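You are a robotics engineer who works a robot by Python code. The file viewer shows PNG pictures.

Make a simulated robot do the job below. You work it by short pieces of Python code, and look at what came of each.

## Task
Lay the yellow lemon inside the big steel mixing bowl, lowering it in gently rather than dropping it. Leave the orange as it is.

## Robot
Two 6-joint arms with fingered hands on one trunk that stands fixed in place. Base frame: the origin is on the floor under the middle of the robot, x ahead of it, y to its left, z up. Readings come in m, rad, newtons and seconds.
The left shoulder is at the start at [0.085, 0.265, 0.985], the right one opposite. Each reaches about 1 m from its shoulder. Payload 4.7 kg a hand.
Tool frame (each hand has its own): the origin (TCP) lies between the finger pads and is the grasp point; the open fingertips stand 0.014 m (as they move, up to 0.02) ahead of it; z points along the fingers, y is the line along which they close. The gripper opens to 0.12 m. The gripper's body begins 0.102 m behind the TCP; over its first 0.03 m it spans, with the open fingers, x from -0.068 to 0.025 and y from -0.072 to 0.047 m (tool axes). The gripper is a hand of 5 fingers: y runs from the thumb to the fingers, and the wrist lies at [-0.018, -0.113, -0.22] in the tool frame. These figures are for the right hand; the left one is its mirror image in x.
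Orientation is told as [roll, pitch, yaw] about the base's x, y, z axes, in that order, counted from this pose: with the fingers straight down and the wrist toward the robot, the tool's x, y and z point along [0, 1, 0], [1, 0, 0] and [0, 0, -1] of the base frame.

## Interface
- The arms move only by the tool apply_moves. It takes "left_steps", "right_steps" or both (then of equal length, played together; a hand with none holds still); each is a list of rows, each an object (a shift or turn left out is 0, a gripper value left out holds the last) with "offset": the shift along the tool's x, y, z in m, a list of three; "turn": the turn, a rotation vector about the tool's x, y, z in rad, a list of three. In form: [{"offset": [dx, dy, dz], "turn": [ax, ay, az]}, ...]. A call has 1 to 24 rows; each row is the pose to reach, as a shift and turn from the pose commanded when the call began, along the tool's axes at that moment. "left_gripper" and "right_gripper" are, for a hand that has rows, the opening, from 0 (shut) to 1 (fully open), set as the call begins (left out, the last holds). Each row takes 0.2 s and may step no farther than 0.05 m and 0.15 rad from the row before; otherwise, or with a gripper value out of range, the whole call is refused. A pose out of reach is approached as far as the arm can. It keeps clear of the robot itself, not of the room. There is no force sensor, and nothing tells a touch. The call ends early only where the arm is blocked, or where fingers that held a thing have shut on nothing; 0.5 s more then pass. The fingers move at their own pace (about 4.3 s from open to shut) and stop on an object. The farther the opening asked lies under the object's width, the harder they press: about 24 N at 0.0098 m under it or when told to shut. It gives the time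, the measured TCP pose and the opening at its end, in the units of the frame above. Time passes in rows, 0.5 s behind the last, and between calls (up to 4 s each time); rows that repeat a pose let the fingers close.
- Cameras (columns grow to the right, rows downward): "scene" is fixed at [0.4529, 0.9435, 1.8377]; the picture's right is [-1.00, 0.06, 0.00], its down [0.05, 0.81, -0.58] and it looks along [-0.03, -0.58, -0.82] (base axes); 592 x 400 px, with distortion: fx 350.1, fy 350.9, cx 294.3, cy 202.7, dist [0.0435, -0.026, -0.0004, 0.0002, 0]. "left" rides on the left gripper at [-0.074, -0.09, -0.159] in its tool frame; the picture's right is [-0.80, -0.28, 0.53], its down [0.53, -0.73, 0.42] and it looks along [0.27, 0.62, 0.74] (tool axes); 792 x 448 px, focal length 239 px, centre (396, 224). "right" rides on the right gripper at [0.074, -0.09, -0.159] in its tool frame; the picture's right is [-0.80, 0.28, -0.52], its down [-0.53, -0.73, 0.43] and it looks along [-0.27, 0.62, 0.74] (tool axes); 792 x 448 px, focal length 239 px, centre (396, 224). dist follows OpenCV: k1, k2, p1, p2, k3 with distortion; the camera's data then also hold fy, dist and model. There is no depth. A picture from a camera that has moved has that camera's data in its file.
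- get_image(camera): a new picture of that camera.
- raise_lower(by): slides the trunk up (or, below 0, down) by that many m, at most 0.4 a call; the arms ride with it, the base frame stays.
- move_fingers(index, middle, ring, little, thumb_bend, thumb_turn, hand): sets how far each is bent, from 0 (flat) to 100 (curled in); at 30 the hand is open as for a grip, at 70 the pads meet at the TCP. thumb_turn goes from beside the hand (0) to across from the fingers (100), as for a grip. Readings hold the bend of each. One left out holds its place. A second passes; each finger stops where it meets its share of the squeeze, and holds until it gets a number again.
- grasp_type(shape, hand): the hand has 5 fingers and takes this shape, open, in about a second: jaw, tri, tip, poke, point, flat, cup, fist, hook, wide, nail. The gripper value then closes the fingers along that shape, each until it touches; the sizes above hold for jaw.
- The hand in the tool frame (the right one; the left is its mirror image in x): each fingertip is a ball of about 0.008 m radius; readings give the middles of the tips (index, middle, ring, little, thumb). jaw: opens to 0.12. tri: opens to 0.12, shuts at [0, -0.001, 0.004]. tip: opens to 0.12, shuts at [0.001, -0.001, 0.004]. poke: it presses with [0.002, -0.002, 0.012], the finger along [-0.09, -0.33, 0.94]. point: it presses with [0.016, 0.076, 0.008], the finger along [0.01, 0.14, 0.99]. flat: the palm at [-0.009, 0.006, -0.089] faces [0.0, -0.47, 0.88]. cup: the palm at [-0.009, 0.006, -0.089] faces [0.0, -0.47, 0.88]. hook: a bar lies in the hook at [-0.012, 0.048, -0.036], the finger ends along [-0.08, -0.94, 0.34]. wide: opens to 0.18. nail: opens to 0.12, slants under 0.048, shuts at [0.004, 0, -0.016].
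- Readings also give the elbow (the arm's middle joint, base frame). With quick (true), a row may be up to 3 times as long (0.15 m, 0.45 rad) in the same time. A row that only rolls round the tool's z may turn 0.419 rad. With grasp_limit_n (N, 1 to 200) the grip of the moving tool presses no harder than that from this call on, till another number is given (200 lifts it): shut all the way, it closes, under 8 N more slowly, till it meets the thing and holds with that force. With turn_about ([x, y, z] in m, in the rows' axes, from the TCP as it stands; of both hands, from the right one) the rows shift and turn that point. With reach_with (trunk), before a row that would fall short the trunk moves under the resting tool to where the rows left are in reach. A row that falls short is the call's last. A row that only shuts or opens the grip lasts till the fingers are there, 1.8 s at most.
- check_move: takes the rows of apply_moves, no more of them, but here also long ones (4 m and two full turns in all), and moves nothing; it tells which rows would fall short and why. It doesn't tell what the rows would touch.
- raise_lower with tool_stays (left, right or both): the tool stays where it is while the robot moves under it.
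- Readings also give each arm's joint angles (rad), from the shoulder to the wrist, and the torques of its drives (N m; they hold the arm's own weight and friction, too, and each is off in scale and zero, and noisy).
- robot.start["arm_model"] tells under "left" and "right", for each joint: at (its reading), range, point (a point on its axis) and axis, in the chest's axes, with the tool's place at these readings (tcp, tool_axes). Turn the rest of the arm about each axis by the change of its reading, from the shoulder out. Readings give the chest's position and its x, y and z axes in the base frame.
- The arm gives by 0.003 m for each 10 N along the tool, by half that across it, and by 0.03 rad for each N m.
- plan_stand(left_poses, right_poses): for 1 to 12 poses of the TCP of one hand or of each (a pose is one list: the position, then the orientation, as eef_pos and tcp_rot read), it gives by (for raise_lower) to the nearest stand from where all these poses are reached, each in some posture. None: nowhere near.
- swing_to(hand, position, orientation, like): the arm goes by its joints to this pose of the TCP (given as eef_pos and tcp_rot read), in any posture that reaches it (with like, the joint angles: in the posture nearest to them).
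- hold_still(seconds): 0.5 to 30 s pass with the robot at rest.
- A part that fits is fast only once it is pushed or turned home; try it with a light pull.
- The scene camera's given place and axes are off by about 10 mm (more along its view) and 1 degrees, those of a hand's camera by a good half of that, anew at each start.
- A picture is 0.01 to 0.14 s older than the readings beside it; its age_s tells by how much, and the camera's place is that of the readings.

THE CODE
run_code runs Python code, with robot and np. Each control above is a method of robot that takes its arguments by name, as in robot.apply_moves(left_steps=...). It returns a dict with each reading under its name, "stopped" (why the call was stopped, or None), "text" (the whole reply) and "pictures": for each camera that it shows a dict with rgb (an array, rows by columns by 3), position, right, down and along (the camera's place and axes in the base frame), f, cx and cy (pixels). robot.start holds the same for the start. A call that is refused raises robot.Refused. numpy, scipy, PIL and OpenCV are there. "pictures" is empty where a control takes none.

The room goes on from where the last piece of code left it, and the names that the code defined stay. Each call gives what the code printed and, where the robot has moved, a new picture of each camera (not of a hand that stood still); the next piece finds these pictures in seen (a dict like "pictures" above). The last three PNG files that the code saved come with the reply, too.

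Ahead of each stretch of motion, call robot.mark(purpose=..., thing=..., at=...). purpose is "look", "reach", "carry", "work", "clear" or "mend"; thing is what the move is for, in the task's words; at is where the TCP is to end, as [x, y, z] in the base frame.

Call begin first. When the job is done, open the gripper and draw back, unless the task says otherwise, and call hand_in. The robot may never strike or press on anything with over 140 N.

Request:
begin()

```text
The code runs in /workdir/runs/start0.
t: 0.0
left_eef_pos: [0.3271, 0.4933, 1.2595]
left_tcp_rot: [-0.002, 0.001, -0.001]
left_grip_width: 0.1194
left_shape: jaw
left_bend: [30.0, 30.0, 30.0, 30.0, 30.0, 97.0]
left_fingertips: [[-0.0066, 0.0679, 0.0039], [0.013, 0.0682, 0.0044], [0.0329, 0.069, 0.0], [0.0507, 0.0671, -0.0217], [-0.0007, -0.069, 0.0035]]
left_joint angles: [0.724, 2.396, 0.0, 1.637, 2.335, -1.578, 0.244]
left_joint torques: [1.93, 13.51, 1.06, -5.93, -0.4, 1.13, 0.11]
left_elbow: [-0.0331, 0.5649, 1.2681]
right_eef_pos: [0.7102, 0.0113, 1.2727]
right_tcp_rot: [-0.001, 0.001, 0.0]
right_grip_width: 0.12
right_shape: jaw
right_bend: [30.0, 30.0, 30.0, 30.0, 30.0, 97.0]
right_fingertips: [[0.0072, 0.0684, 0.0039], [-0.0129, 0.0681, 0.0048], [-0.0324, 0.0686, 0.0001], [-0.051, 0.0669, -0.0222], [0.0004, -0.0687, 0.0031]]
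right_joint angles: [2.126, 0.169, 0.0, 0.597, 0.246, -2.011, 0.424]
right_joint torques: [25.39, 11.6, 1.01, 7.38, -0.56, 1.48, -0.41]
right_elbow: [0.4306, -0.1304, 1.2377]
trunk travel left (down, up): [-0.457, 0.483]
chest position: [0.0031, 0.0016, 0.9803]
chest axes: [[1.0, 0.0, -0.003], [0.0, 1.0, -0.0023], [0.003, 0.0023, 1.0]]
at 0 s; pictures: scene, right, left
```

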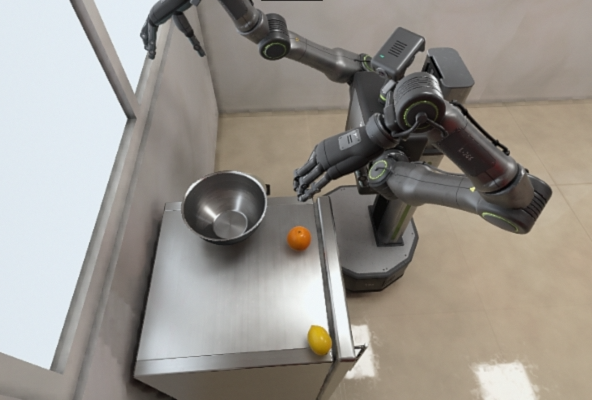

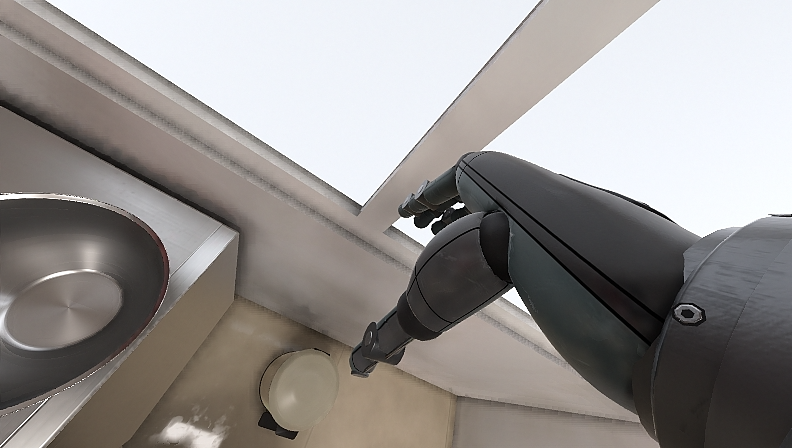

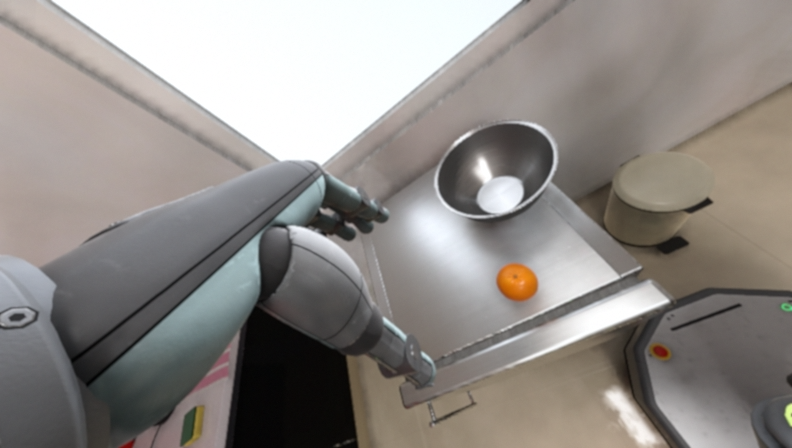

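```python
from PIL import Image
import cv2
P=robot.start['pictures']
for k,p in P.items():
    print(k,{a:(b if a!='rgb' else b.shape) for a,b in p.items()})
    im=Image.fromarray(p['rgb']); 
    im.resize((im.width*3 if k=='scene' else im.width*2,im.height*3 if k=='scene' else im.height*2),Image.LANCZOS).save(f'{k}0.png')
print(robot.start['arm_model'])
print([k for k in robot.start])
```

```text
scene {'position': array([0.4529, 0.9435, 1.8377]), 'right': array([-0.9984,  0.0566,  0.    ]), 'down': array([ 0.0462,  0.8144, -0.5785]), 'along': array([-0.0328, -0.5776, -0.8157]), 'f': 350.1, 'cx': 294.3, 'cy': 202.7, 'fy': 350.9, 'dist': array([ 0.0435, -0.026 , -0.0004,  0.0002,  0.    ]), 'model': 'radial', 'age_s': 0.046, 'rgb': (400, 592, 3)}
right {'position': array([0.6189, 0.0847, 1.4306]), 'right': array([ 0.2787, -0.8038,  0.5257]), 'down': array([-0.7341, -0.5312, -0.423 ]), 'along': array([ 0.6193, -0.268 , -0.738 ]), 'f': 238.7, 'cx': 396.0, 'cy': 224.0, 'age_s': 0.037, 'rgb': (448, 792, 3)}
left {'position': array([0.2364, 0.4205, 1.4187]), 'right': array([-0.2808, -0.8043, -0.5237]), 'down': array([-0.7337,  0.5317, -0.4232]), 'along': array([ 0.6188,  0.2653, -0.7394]), 'f': 238.7, 'cx': 396.0, 'cy': 224.0, 'age_s': 0.042, 'rgb': (448, 792, 3)}
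{'left': {'at': [0.72396, 2.39581, 0.0, 1.63764, 2.33438, -1.57743, 0.24487], 'range': [[-1.15192, 2.96706], [-0.40143, 2.56563], [0.0, 0.0], [0.03491, 2.51327], [-2.86234, 2.86234], [-2.00713, 2.00713], [-3.00197, 3.00197]], 'point': [[0.067, 0.189, 0.001], [0.0818, 0.2629, 0.0065], [0.0391, 0.3544, 0.0853], [-0.0365, 0.5615, 0.2897], [0.0344, 0.5587, 0.3727], [0.2047, 0.5045, 0.504], [0.238, 0.5046, 0.4602]], 'axis': [[0.0009, -0.9547, -0.2977], [0.7473, -0.1972, 0.6346], [0.0, 0.0, 0.0], [0.5746, 0.6715, -0.468], [-0.7679, 0.2445, -0.5921], [-0.1928, -0.9697, -0.1503], [-0.6058, -0.0028, 0.7956]], 'slides': [False, False, False, False, False, False, False], 'tcp': [0.3192, 0.4874, 0.2842], 'tool_axes': [[0.0, 1.0, 0.0036], [1.0, 0.0, 0.005], [0.005, 0.0036, -1.0]]}, 'right': {'at': [2.12616, 0.16895, 0.0, 0.59638, 0.24539, -2.01027, 0.42499], 'range': [[-1.15192, 2.96706], [-0.40143, 2.56563], [0.0, 0.0], [0.03491, 2.51327], [-2.86234, 2.86234], [-2.00713, 2.00713], [-3.00197, 3.00197]], 'point': [[0.0671, -0.1935, 0.0001], [0.0859, -0.2591, 0.0326], [0.1937, -0.2234, 0.092], [0.4279, -0.1322, 0.2569], [0.4989, -0.0952, 0.3312], [0.5873, -0.0131, 0.5172], [0.6206, -0.0129, 0.4735]], 'axis': [[-0.0009, -0.956, 0.2933], [0.5297, -0.2493, -0.8108], [0.0, 0.0, 0.0], [0.11, -0.9276, 0.357], [0.3984, 0.3703, 0.8392], [0.328, -0.9119, 0.2466], [0.6057, 0.0026, -0.7957]], 'slides': [False, False, False, False, False, False, False], 'tcp': [0.7017, 0.0055, 0.2975], 'tool_axes': [[0.0001, 1.0, 0.0034], [1.0, -0.0001, 0.0048], [0.0048, 0.0034, -1.0]]}}
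['stopped', 'text', 't', 'left_eef_pos', 'left_tcp_rot', 'left_grip_width', 'left_shape', 'left_bend', 'left_fingertips', 'left_joint angles', 'left_joint torques', 'left_elbow', 'right_eef_pos', 'right_tcp_rot', 'right_grip_width', 'right_shape', 'right_bend', 'right_fingertips', 'right_joint angles', 'right_joint torques', 'right_elbow', 'trunk travel left (down, up)', 'chest position', 'chest axes', 'pictures', 'arm_model']
at 0 s; pictures: scene0.png, right0.png, left0.png
```

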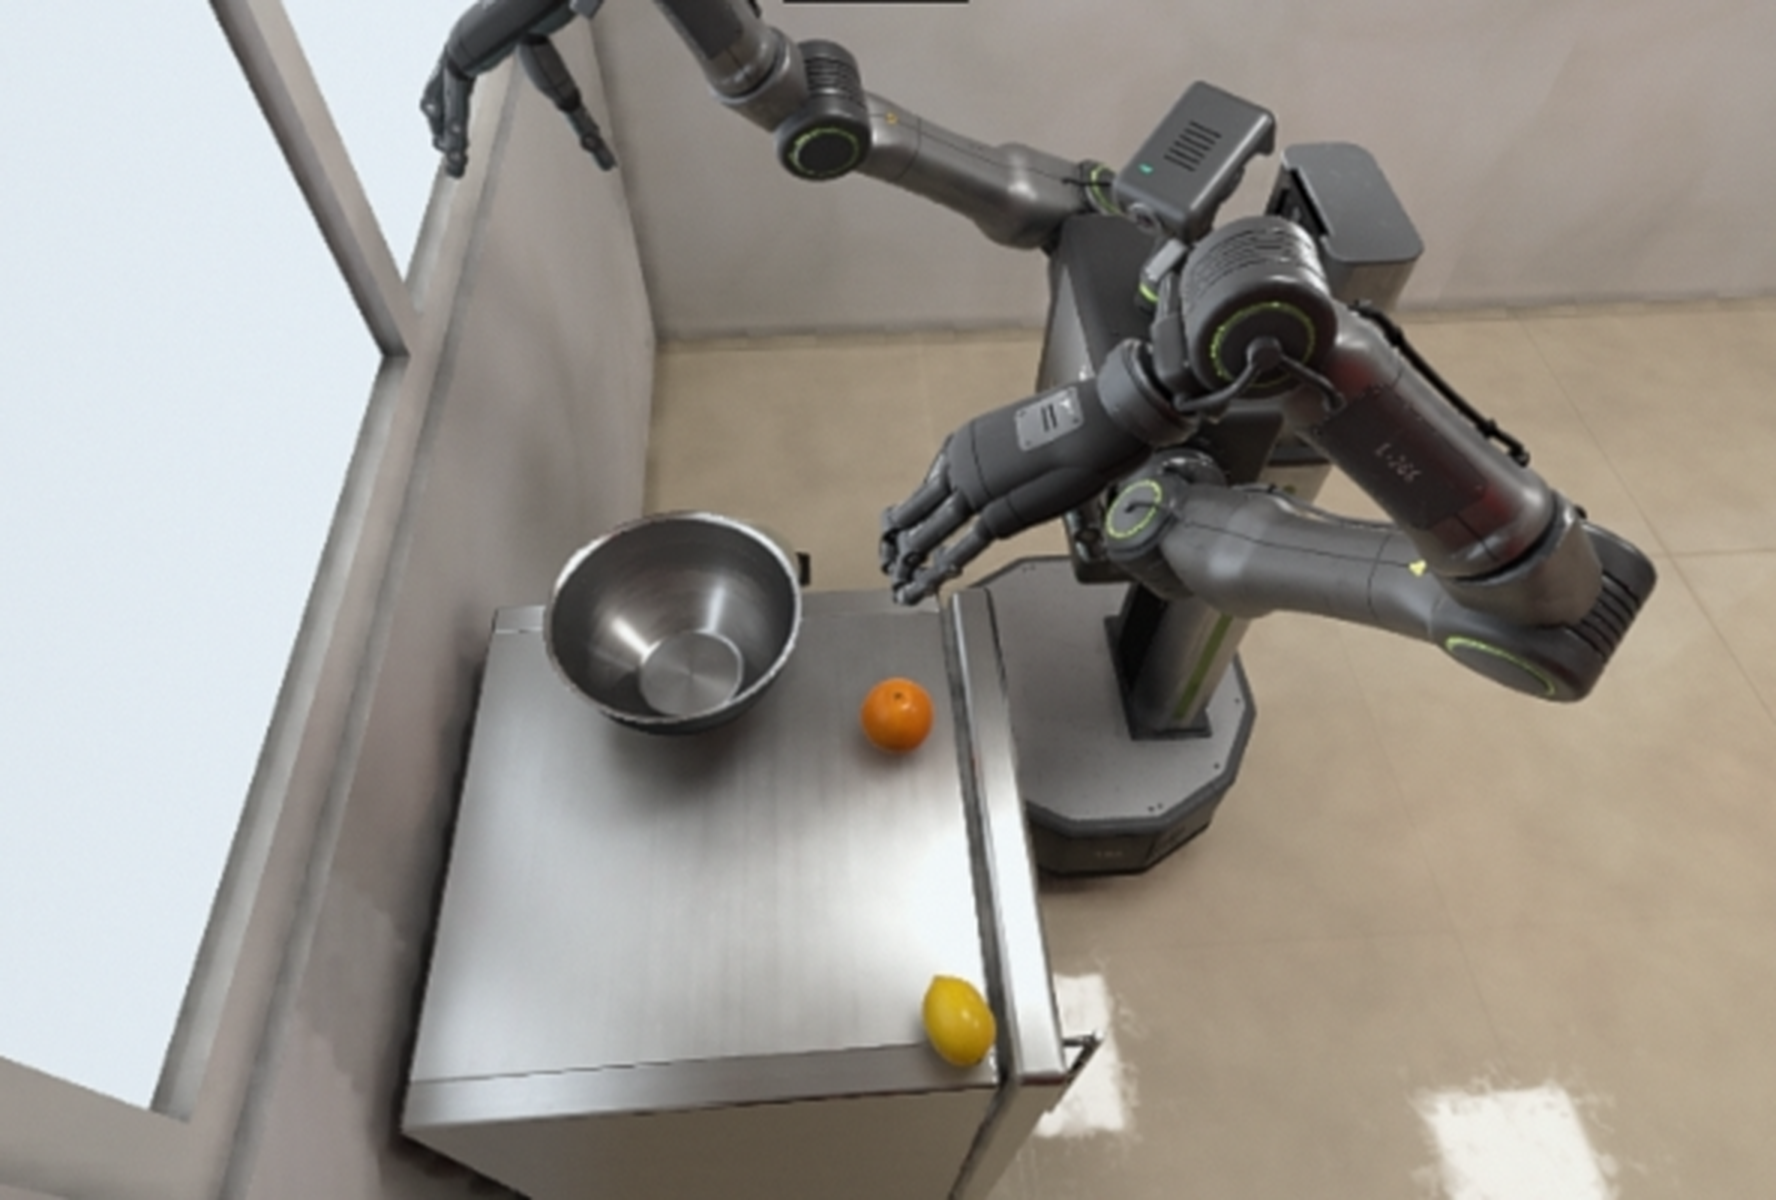

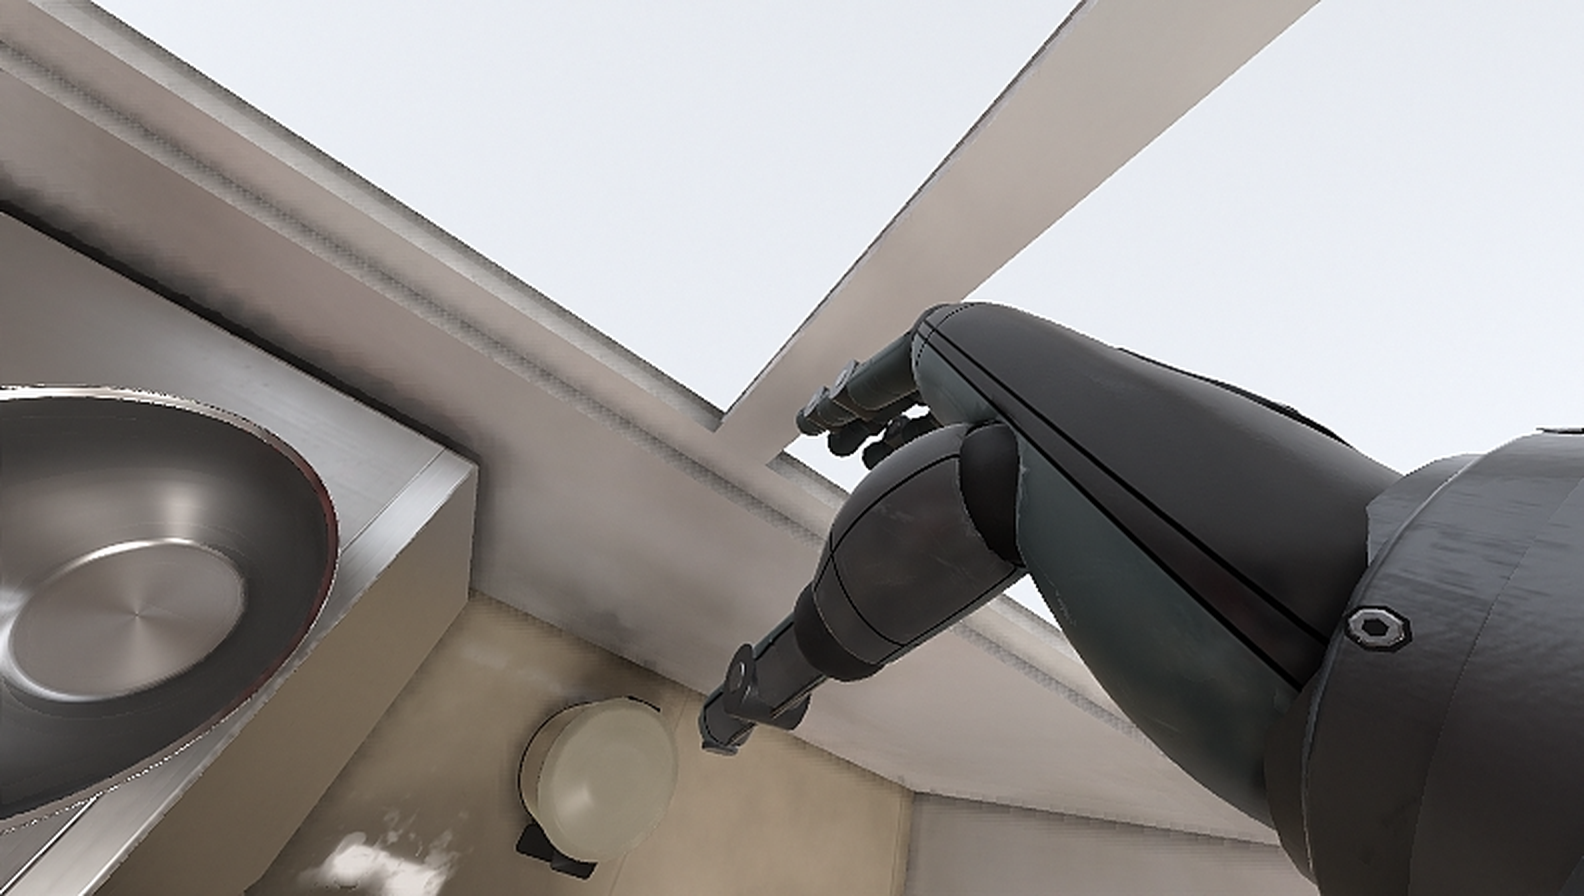

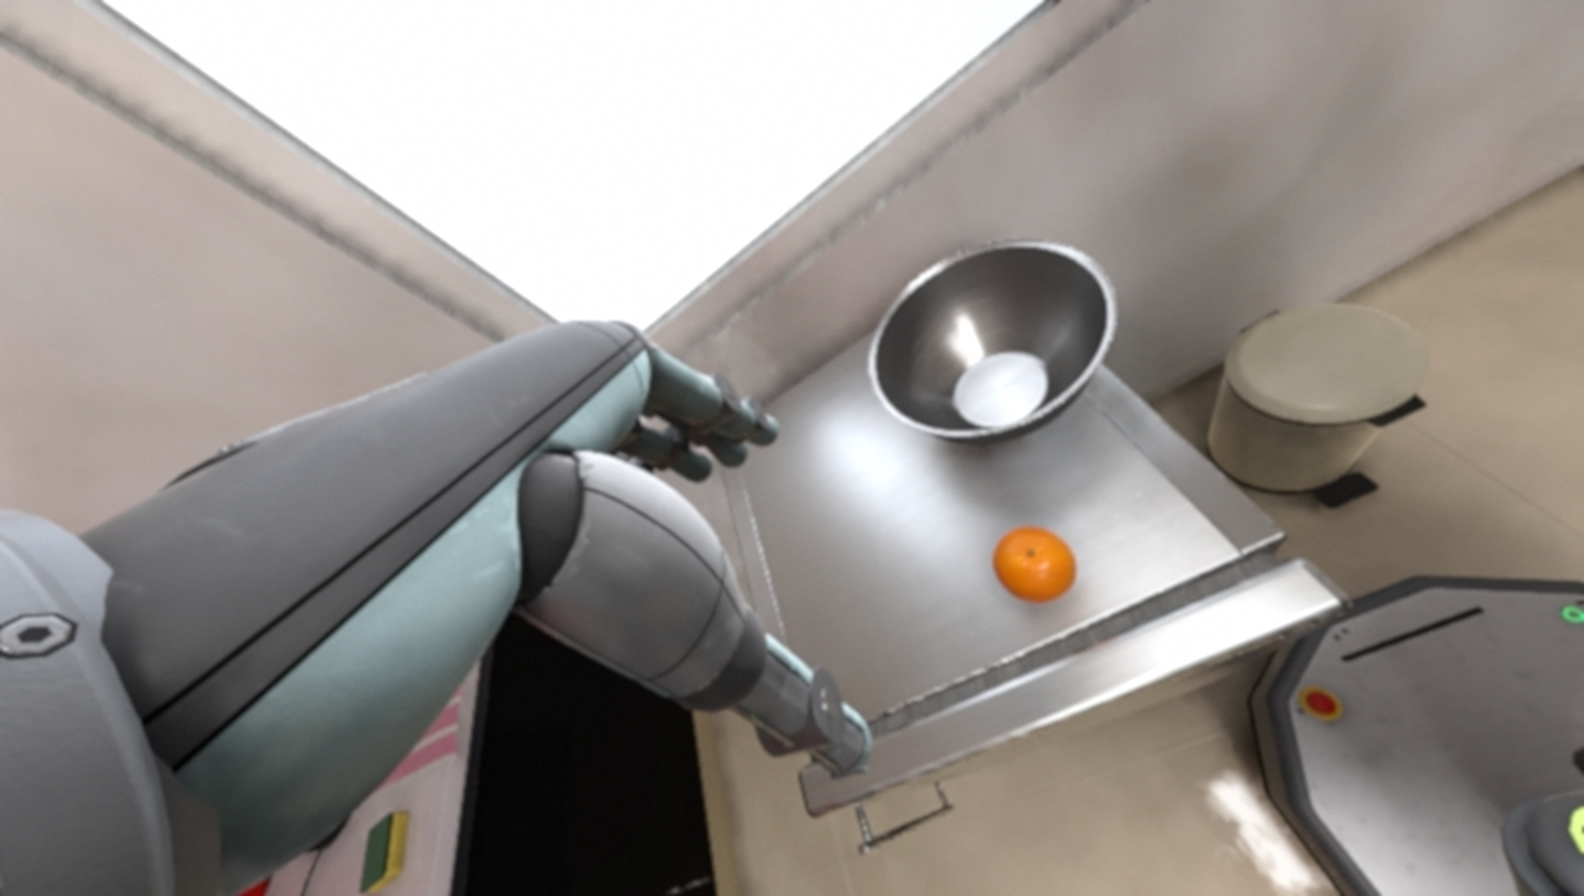

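```python
def ray(p,u,v):
    if 'dist' in p:
        K=np.array([[p['f'],0,p['cx']],[0,p['fy'],p['cy']],[0,0,1]])
        x,y=cv2.undistortPoints(np.array([[[u,v]]],float),K,np.array(p['dist']))[0,0]
    else:
        x=(u-p['cx'])/p['f'];y=(v-p['cy'])/p['f']
    d=x*np.array(p['right'])+y*np.array(p['down'])+np.array(p['along'])
    return np.array(p['position']),d/np.linalg.norm(d)
def proj(p,X):
    X=np.atleast_2d(X)-p['position']
    c=np.stack([X@p['right'],X@p['down'],X@p['along']],1)
    x=c[:,0]/c[:,2];y=c[:,1]/c[:,2]
    if 'dist' in p:
        k1,k2,p1,p2,k3=p['dist'];r2=x*x+y*y
        s=1+k1*r2+k2*r2*r2
        x,y=x*s+2*p1*x*y+p2*(r2+2*x*x),y*s+p1*(r2+2*y*y)+2*p2*x*y
    return np.stack([p['cx']+p['f']*x,p['cy']+p.get('fy',p['f'])*y],1)
def tri(rs):
    A=np.zeros((3,3));b=np.zeros(3)
    for o,d in rs:
        M=np.eye(3)-np.outer(d,d);A+=M;b+=M@o
    X=np.linalg.solve(A,b)
    return X.round(4),[round(float(np.linalg.norm(np.cross(X-o,d))),4) for o,d in rs]
def onz(r,z):
    o,d=r;return o+d*(z-o[2])/d[2]
S,L,Rr=P['scene'],P['left'],P['right']
s=lambda u,v:ray(S,u/3-.33,v/3-.33); l=lambda u,v:ray(L,u/2-.25,v/2-.25); r=lambda u,v:ray(Rr,u/2-.25,v/2-.25)
print('orange',tri([s(898,715),l(1035,565)]))
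print('orange top',tri([s(898,696),l(1031,553)]))
print('bowl bottom',tri([s(691,675),l(1001,391),r(135,617)]))
print('corner far',tri([s(497,607),r(477,463)]))
print('door corner',tri([s(1062,1079),l(810,815)]))
print('door corner2',tri([s(987,588),l(1345,603)]))
print('seam',tri([s(940,612),l(1241,552)]))
print('handle',tri([s(1099,1038),l(950,806)]))
def crop(p,box,k,name):
    im=Image.fromarray(p['rgb']).crop(box); im.resize((im.width*k,im.height*k),Image.BICUBIC).save(name)
crop(S,(280,300,380,390),10,'a.png')
crop(S,(160,155,350,265),8,'b.png')
crop(L,(400,100,700,330),5,'c.png')
```

```text
orange (array([0.3952, 0.4069, 0.8748]), [0.0143, 0.0143])
orange top (array([0.3964, 0.4045, 0.9099]), [0.0134, 0.0134])
bowl bottom (array([0.6167, 0.3221, 0.8405]), [0.016, 0.0104, 0.0066])
corner far (array([0.8476, 0.2168, 0.848 ]), [0.0091, 0.0091])
door corner (array([0.2732, 0.7552, 0.8482]), [0.0136, 0.0136])
door corner2 (array([0.2737, 0.2162, 0.8304]), [0.0168, 0.0168])
seam (array([0.3357, 0.2449, 0.8269]), [0.0136, 0.0136])
handle (array([0.2145, 0.6729, 0.648 ]), [0.0078, 0.0078])
at 0 s; pictures: a.png, b.png, c.png
```

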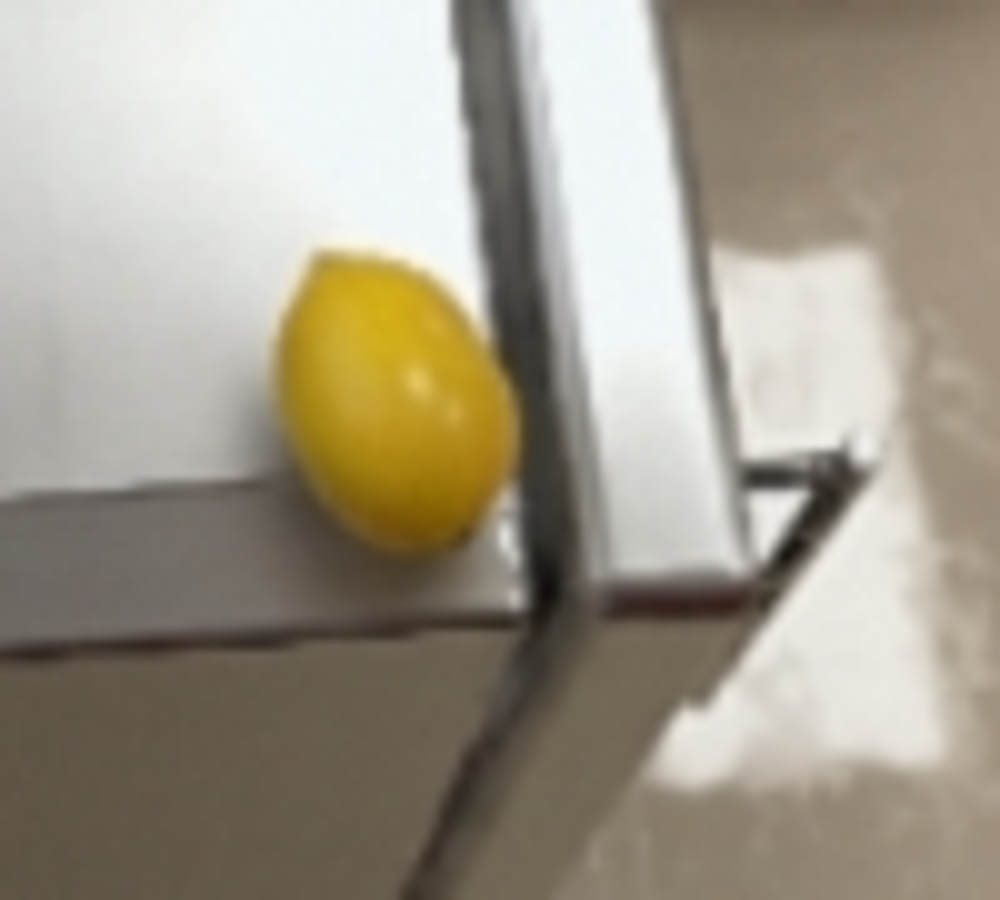

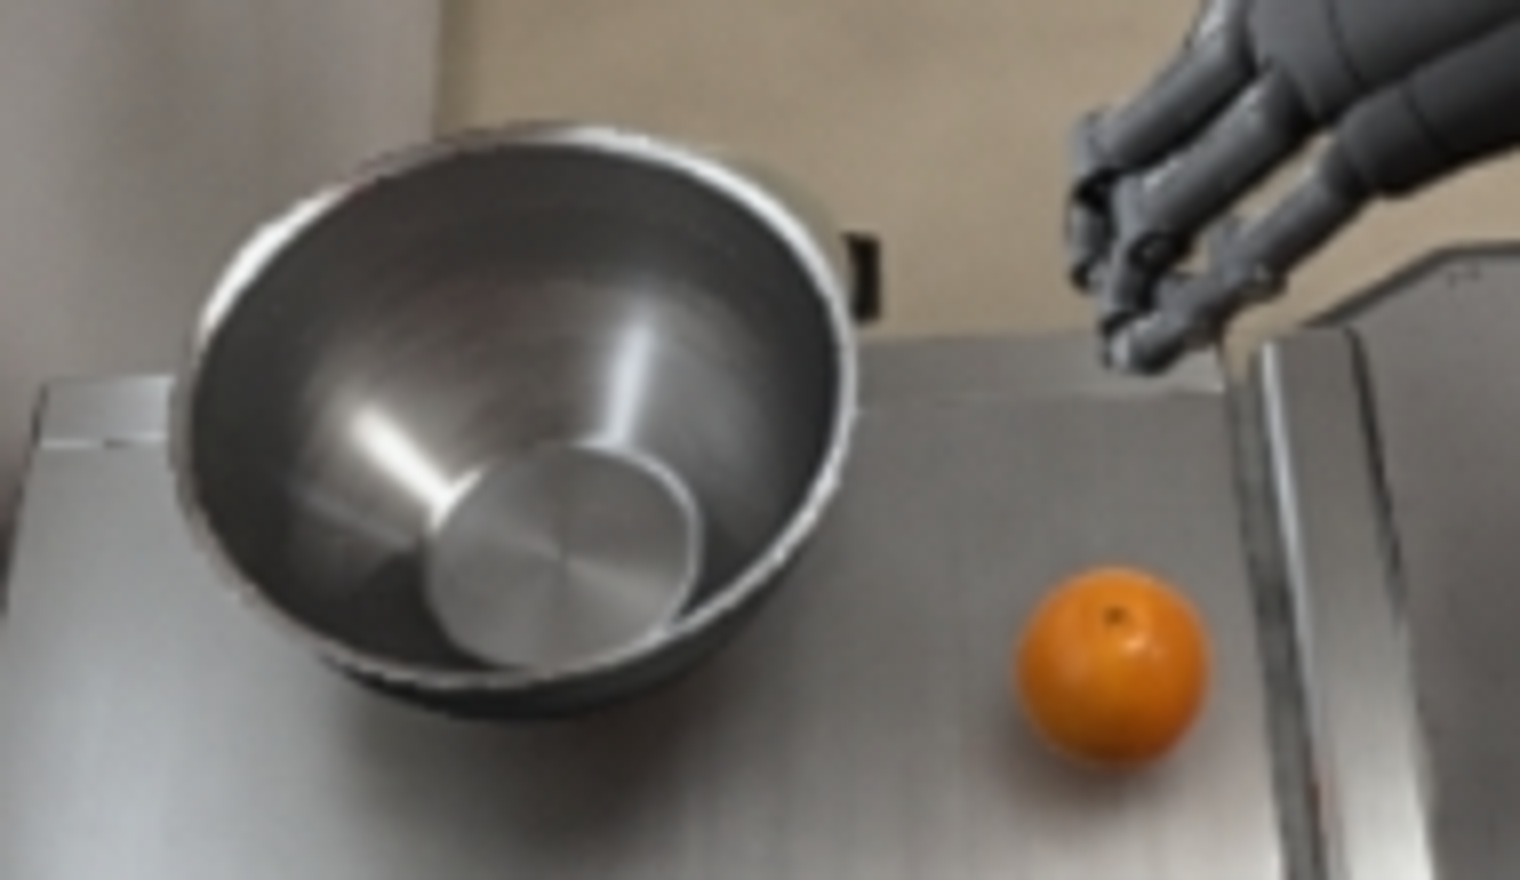

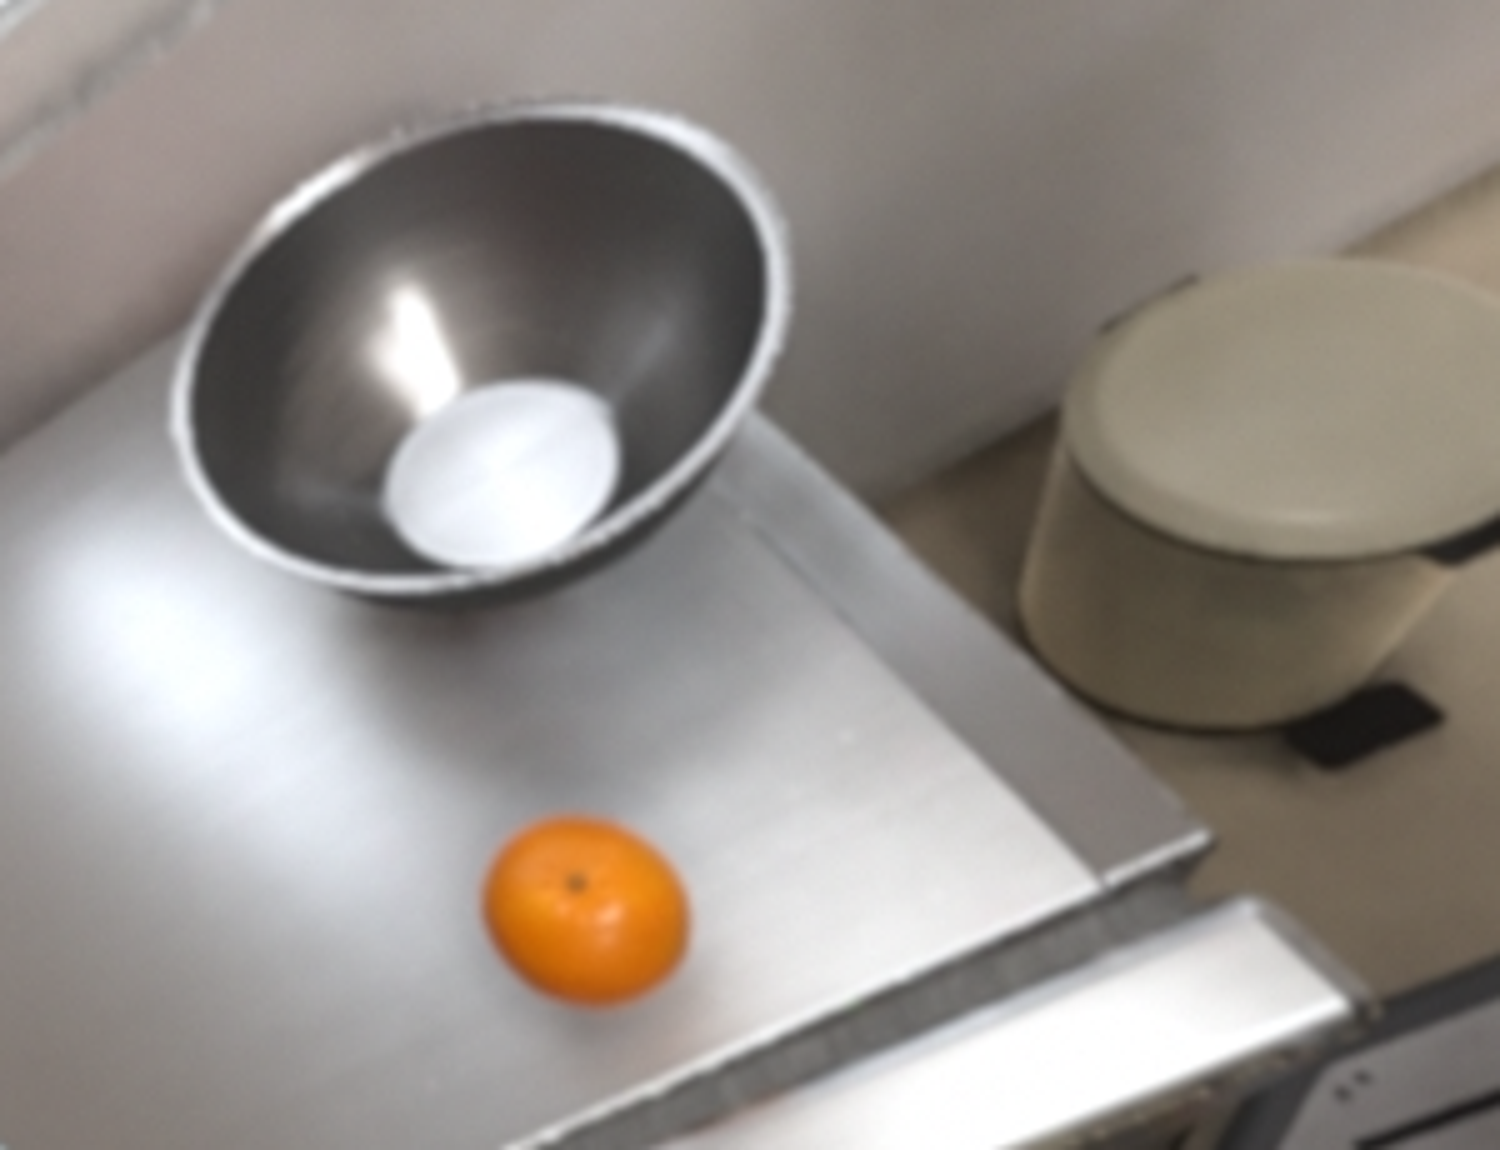

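```python
from scipy.spatial.transform import Rotation as Rot
from PIL import ImageDraw
R0=np.array([[0,1,0],[1,0,0],[0,0,-1]],float).T
def Rof(rpy): return Rot.from_euler('xyz',rpy).as_matrix()@R0
def rpyof(R): return Rot.from_matrix(R@R0.T).as_euler('xyz')
def tips(st,h): return np.array(st[h+'_eef_pos'])+np.array(st[h+'_fingertips'])@Rof(st[h+'_tcp_rot']).T
def cropm(p,box,k,name,pts=None,rad=None):
    im=Image.fromarray(p['rgb']).crop(box); im=im.resize((im.width*k,im.height*k),Image.BICUBIC)
    d=ImageDraw.Draw(im)
    if pts is not None:
        uv=proj(p,pts)
        for (u,v),X in zip(uv,pts):
            x=(u+.5-box[0])*k;y=(v+.5-box[1])*k
            d.ellipse([x-2,y-2,x+2,y+2],fill='red')
            if rad:
                q=rad/((X-p['position'])@p['along'])*p['f']*k
                d.ellipse([x-q,y-q,x+q,y+q],outline='red')
    if name: im.save(name)
    return im
st=robot.start
a=cropm(S,(125,0,225,80),9,None,tips(st,'right'),.008)
b=cropm(S,(280,140,380,220),9,None,tips(st,'left'),.008)
im=Image.new('RGB',(1800,720));im.paste(a,(0,0));im.paste(b,(900,0));im.save('a.png')
cropm(L,(300,170,480,420),5,'b.png',tips(st,'left'),.008)
cropm(Rr,(320,160,500,410),5,'c.png',tips(st,'right'),.008);
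```

```text
at 0 s; pictures: a.png, b.png, c.png
```

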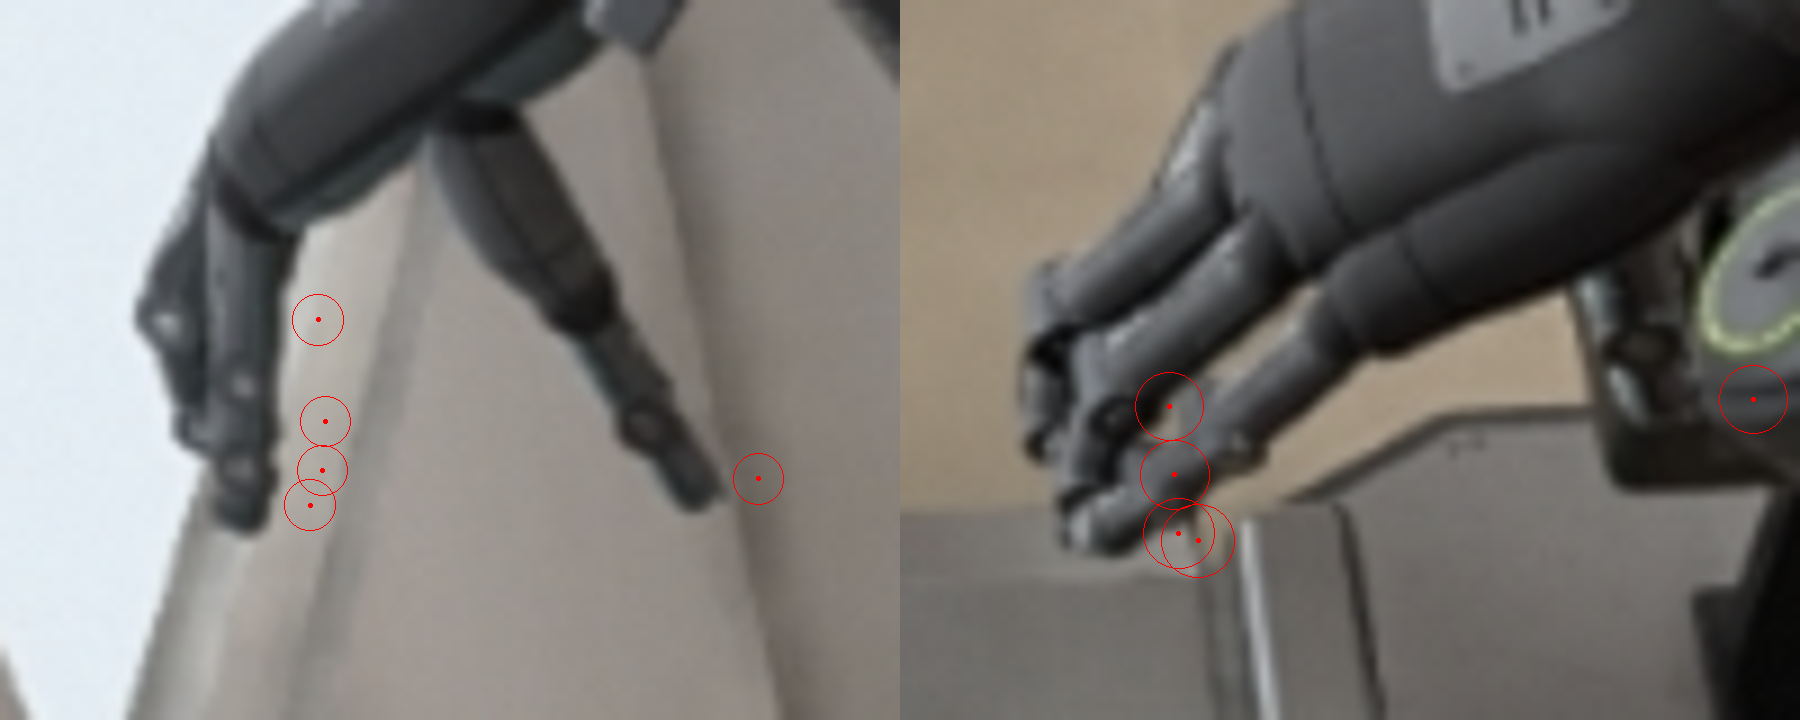

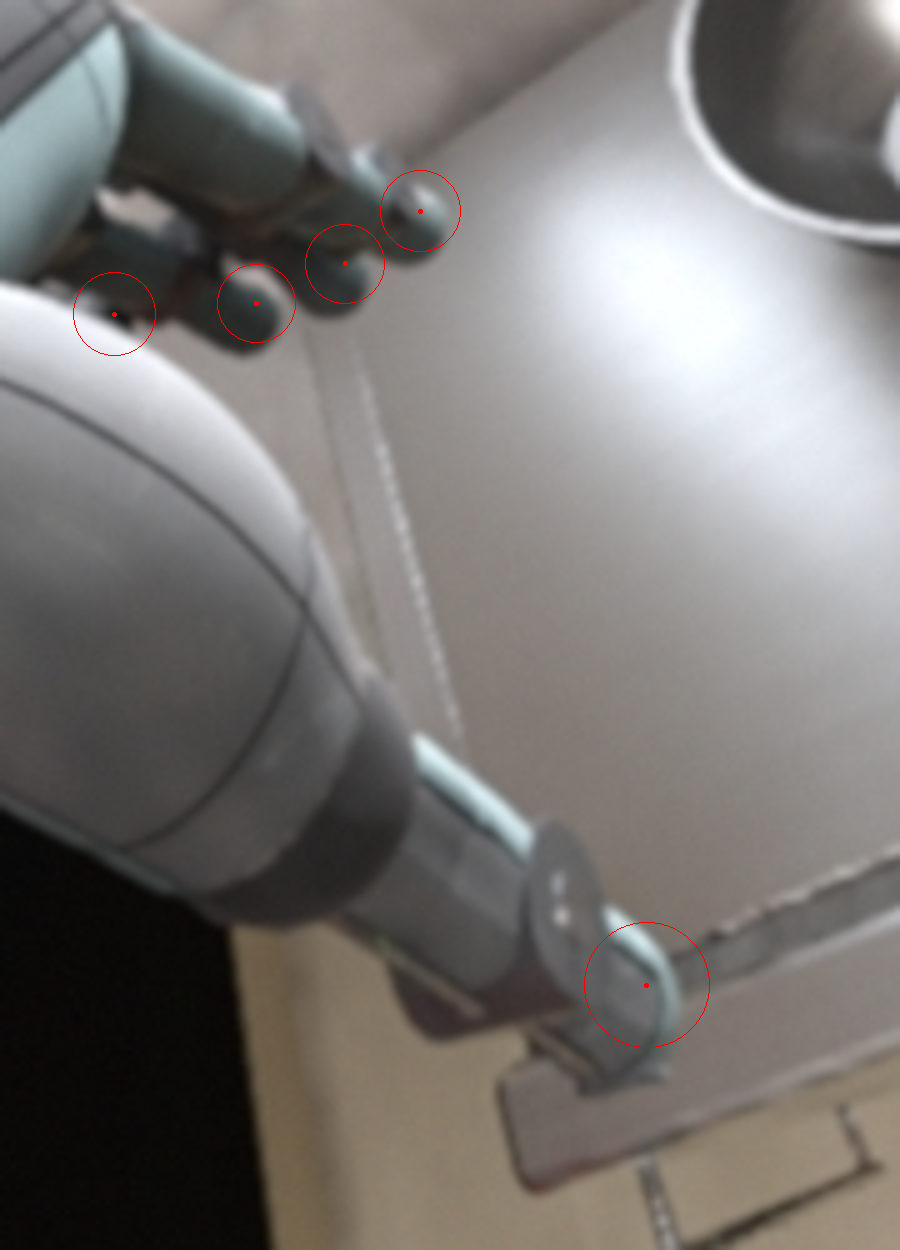

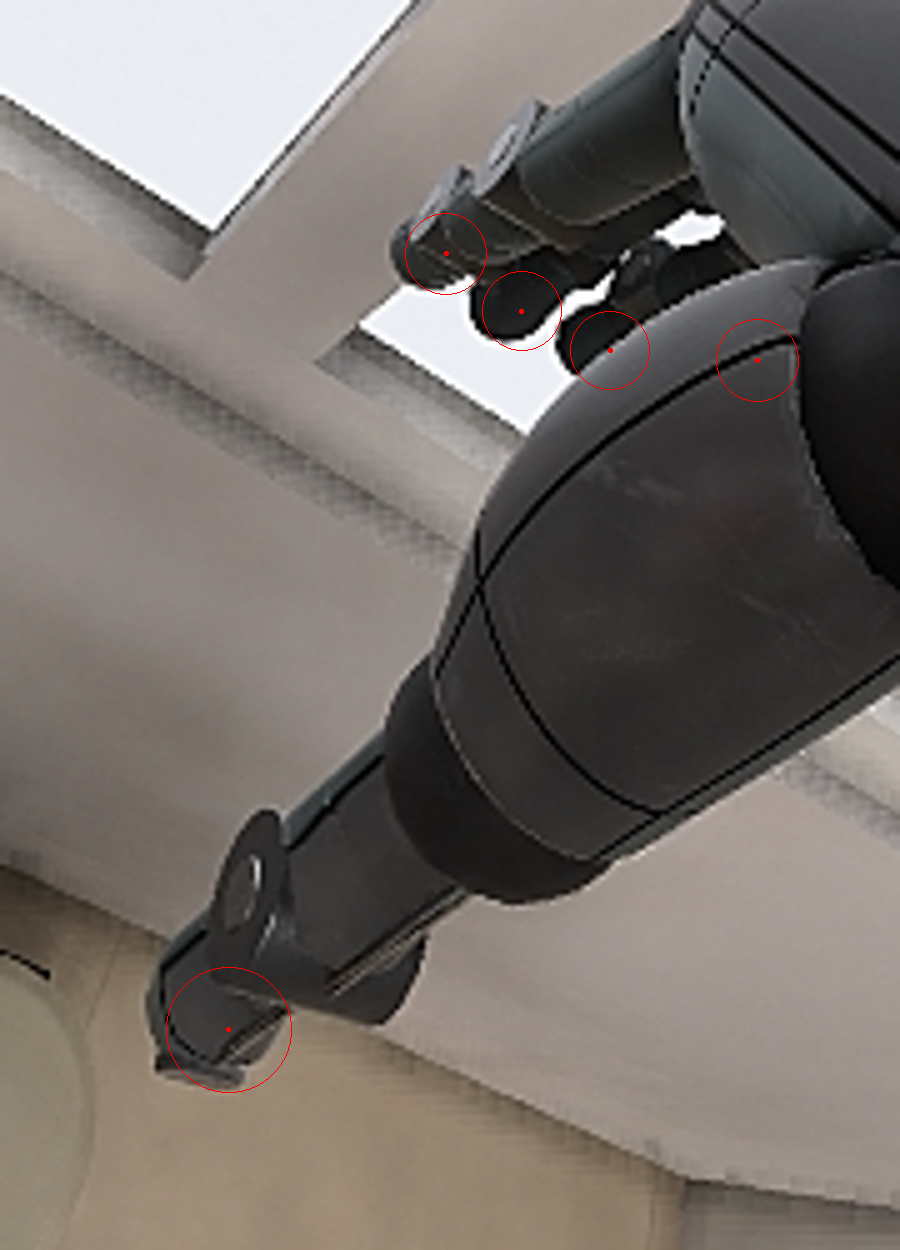

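```python
def grid(p,box,k,step=10):
    im=Image.fromarray(p['rgb']).crop(box); im=im.resize((im.width*k,im.height*k),Image.BICUBIC)
    d=ImageDraw.Draw(im)
    for u in range(-(-box[0]//step)*step,box[2],step):
        x=(u+.5-box[0])*k; d.text((x,2),str(u),fill='red')
        for v in range(-(-box[1]//step)*step,box[3],step):
            y=(v+.5-box[1])*k; d.line([x-2,y,x+2,y],fill='red'); d.line([x,y-2,x,y+2],fill='red')
    for v in range(-(-box[1]//step)*step,box[3],step):
        d.text((2,(v+.5-box[1])*k),str(v),fill='red')
    return im
def sheet(items,name,k=10,h=25,cols=3):
    n=len(items);W=2*h*k
    im=Image.new('RGB',(W*cols,W*(-(-n//cols))))
    for i,(p,u,v) in enumerate(items):
        im.paste(grid(p,(u-h,v-h,u+h,v+h),k),((i%cols)*W,(i//cols)*W))
    im.save(name)
sheet([(S,320,205),(S,350,355),(S,170,205),(S,140,370),(S,130,115),(S,220,110)],'a.png')
sheet([(L,630,275),(L,660,295),(L,415,400),(L,455,405),(L,675,245),(L,525,15)],'b.png')
sheet([(Rr,230,230),(Rr,370,220),(Rr,455,395),(Rr,280,425),(S,265,190),(Rr,235,295)],'c.png')
```

```text
at 0 s; pictures: a.png, b.png, c.png
```

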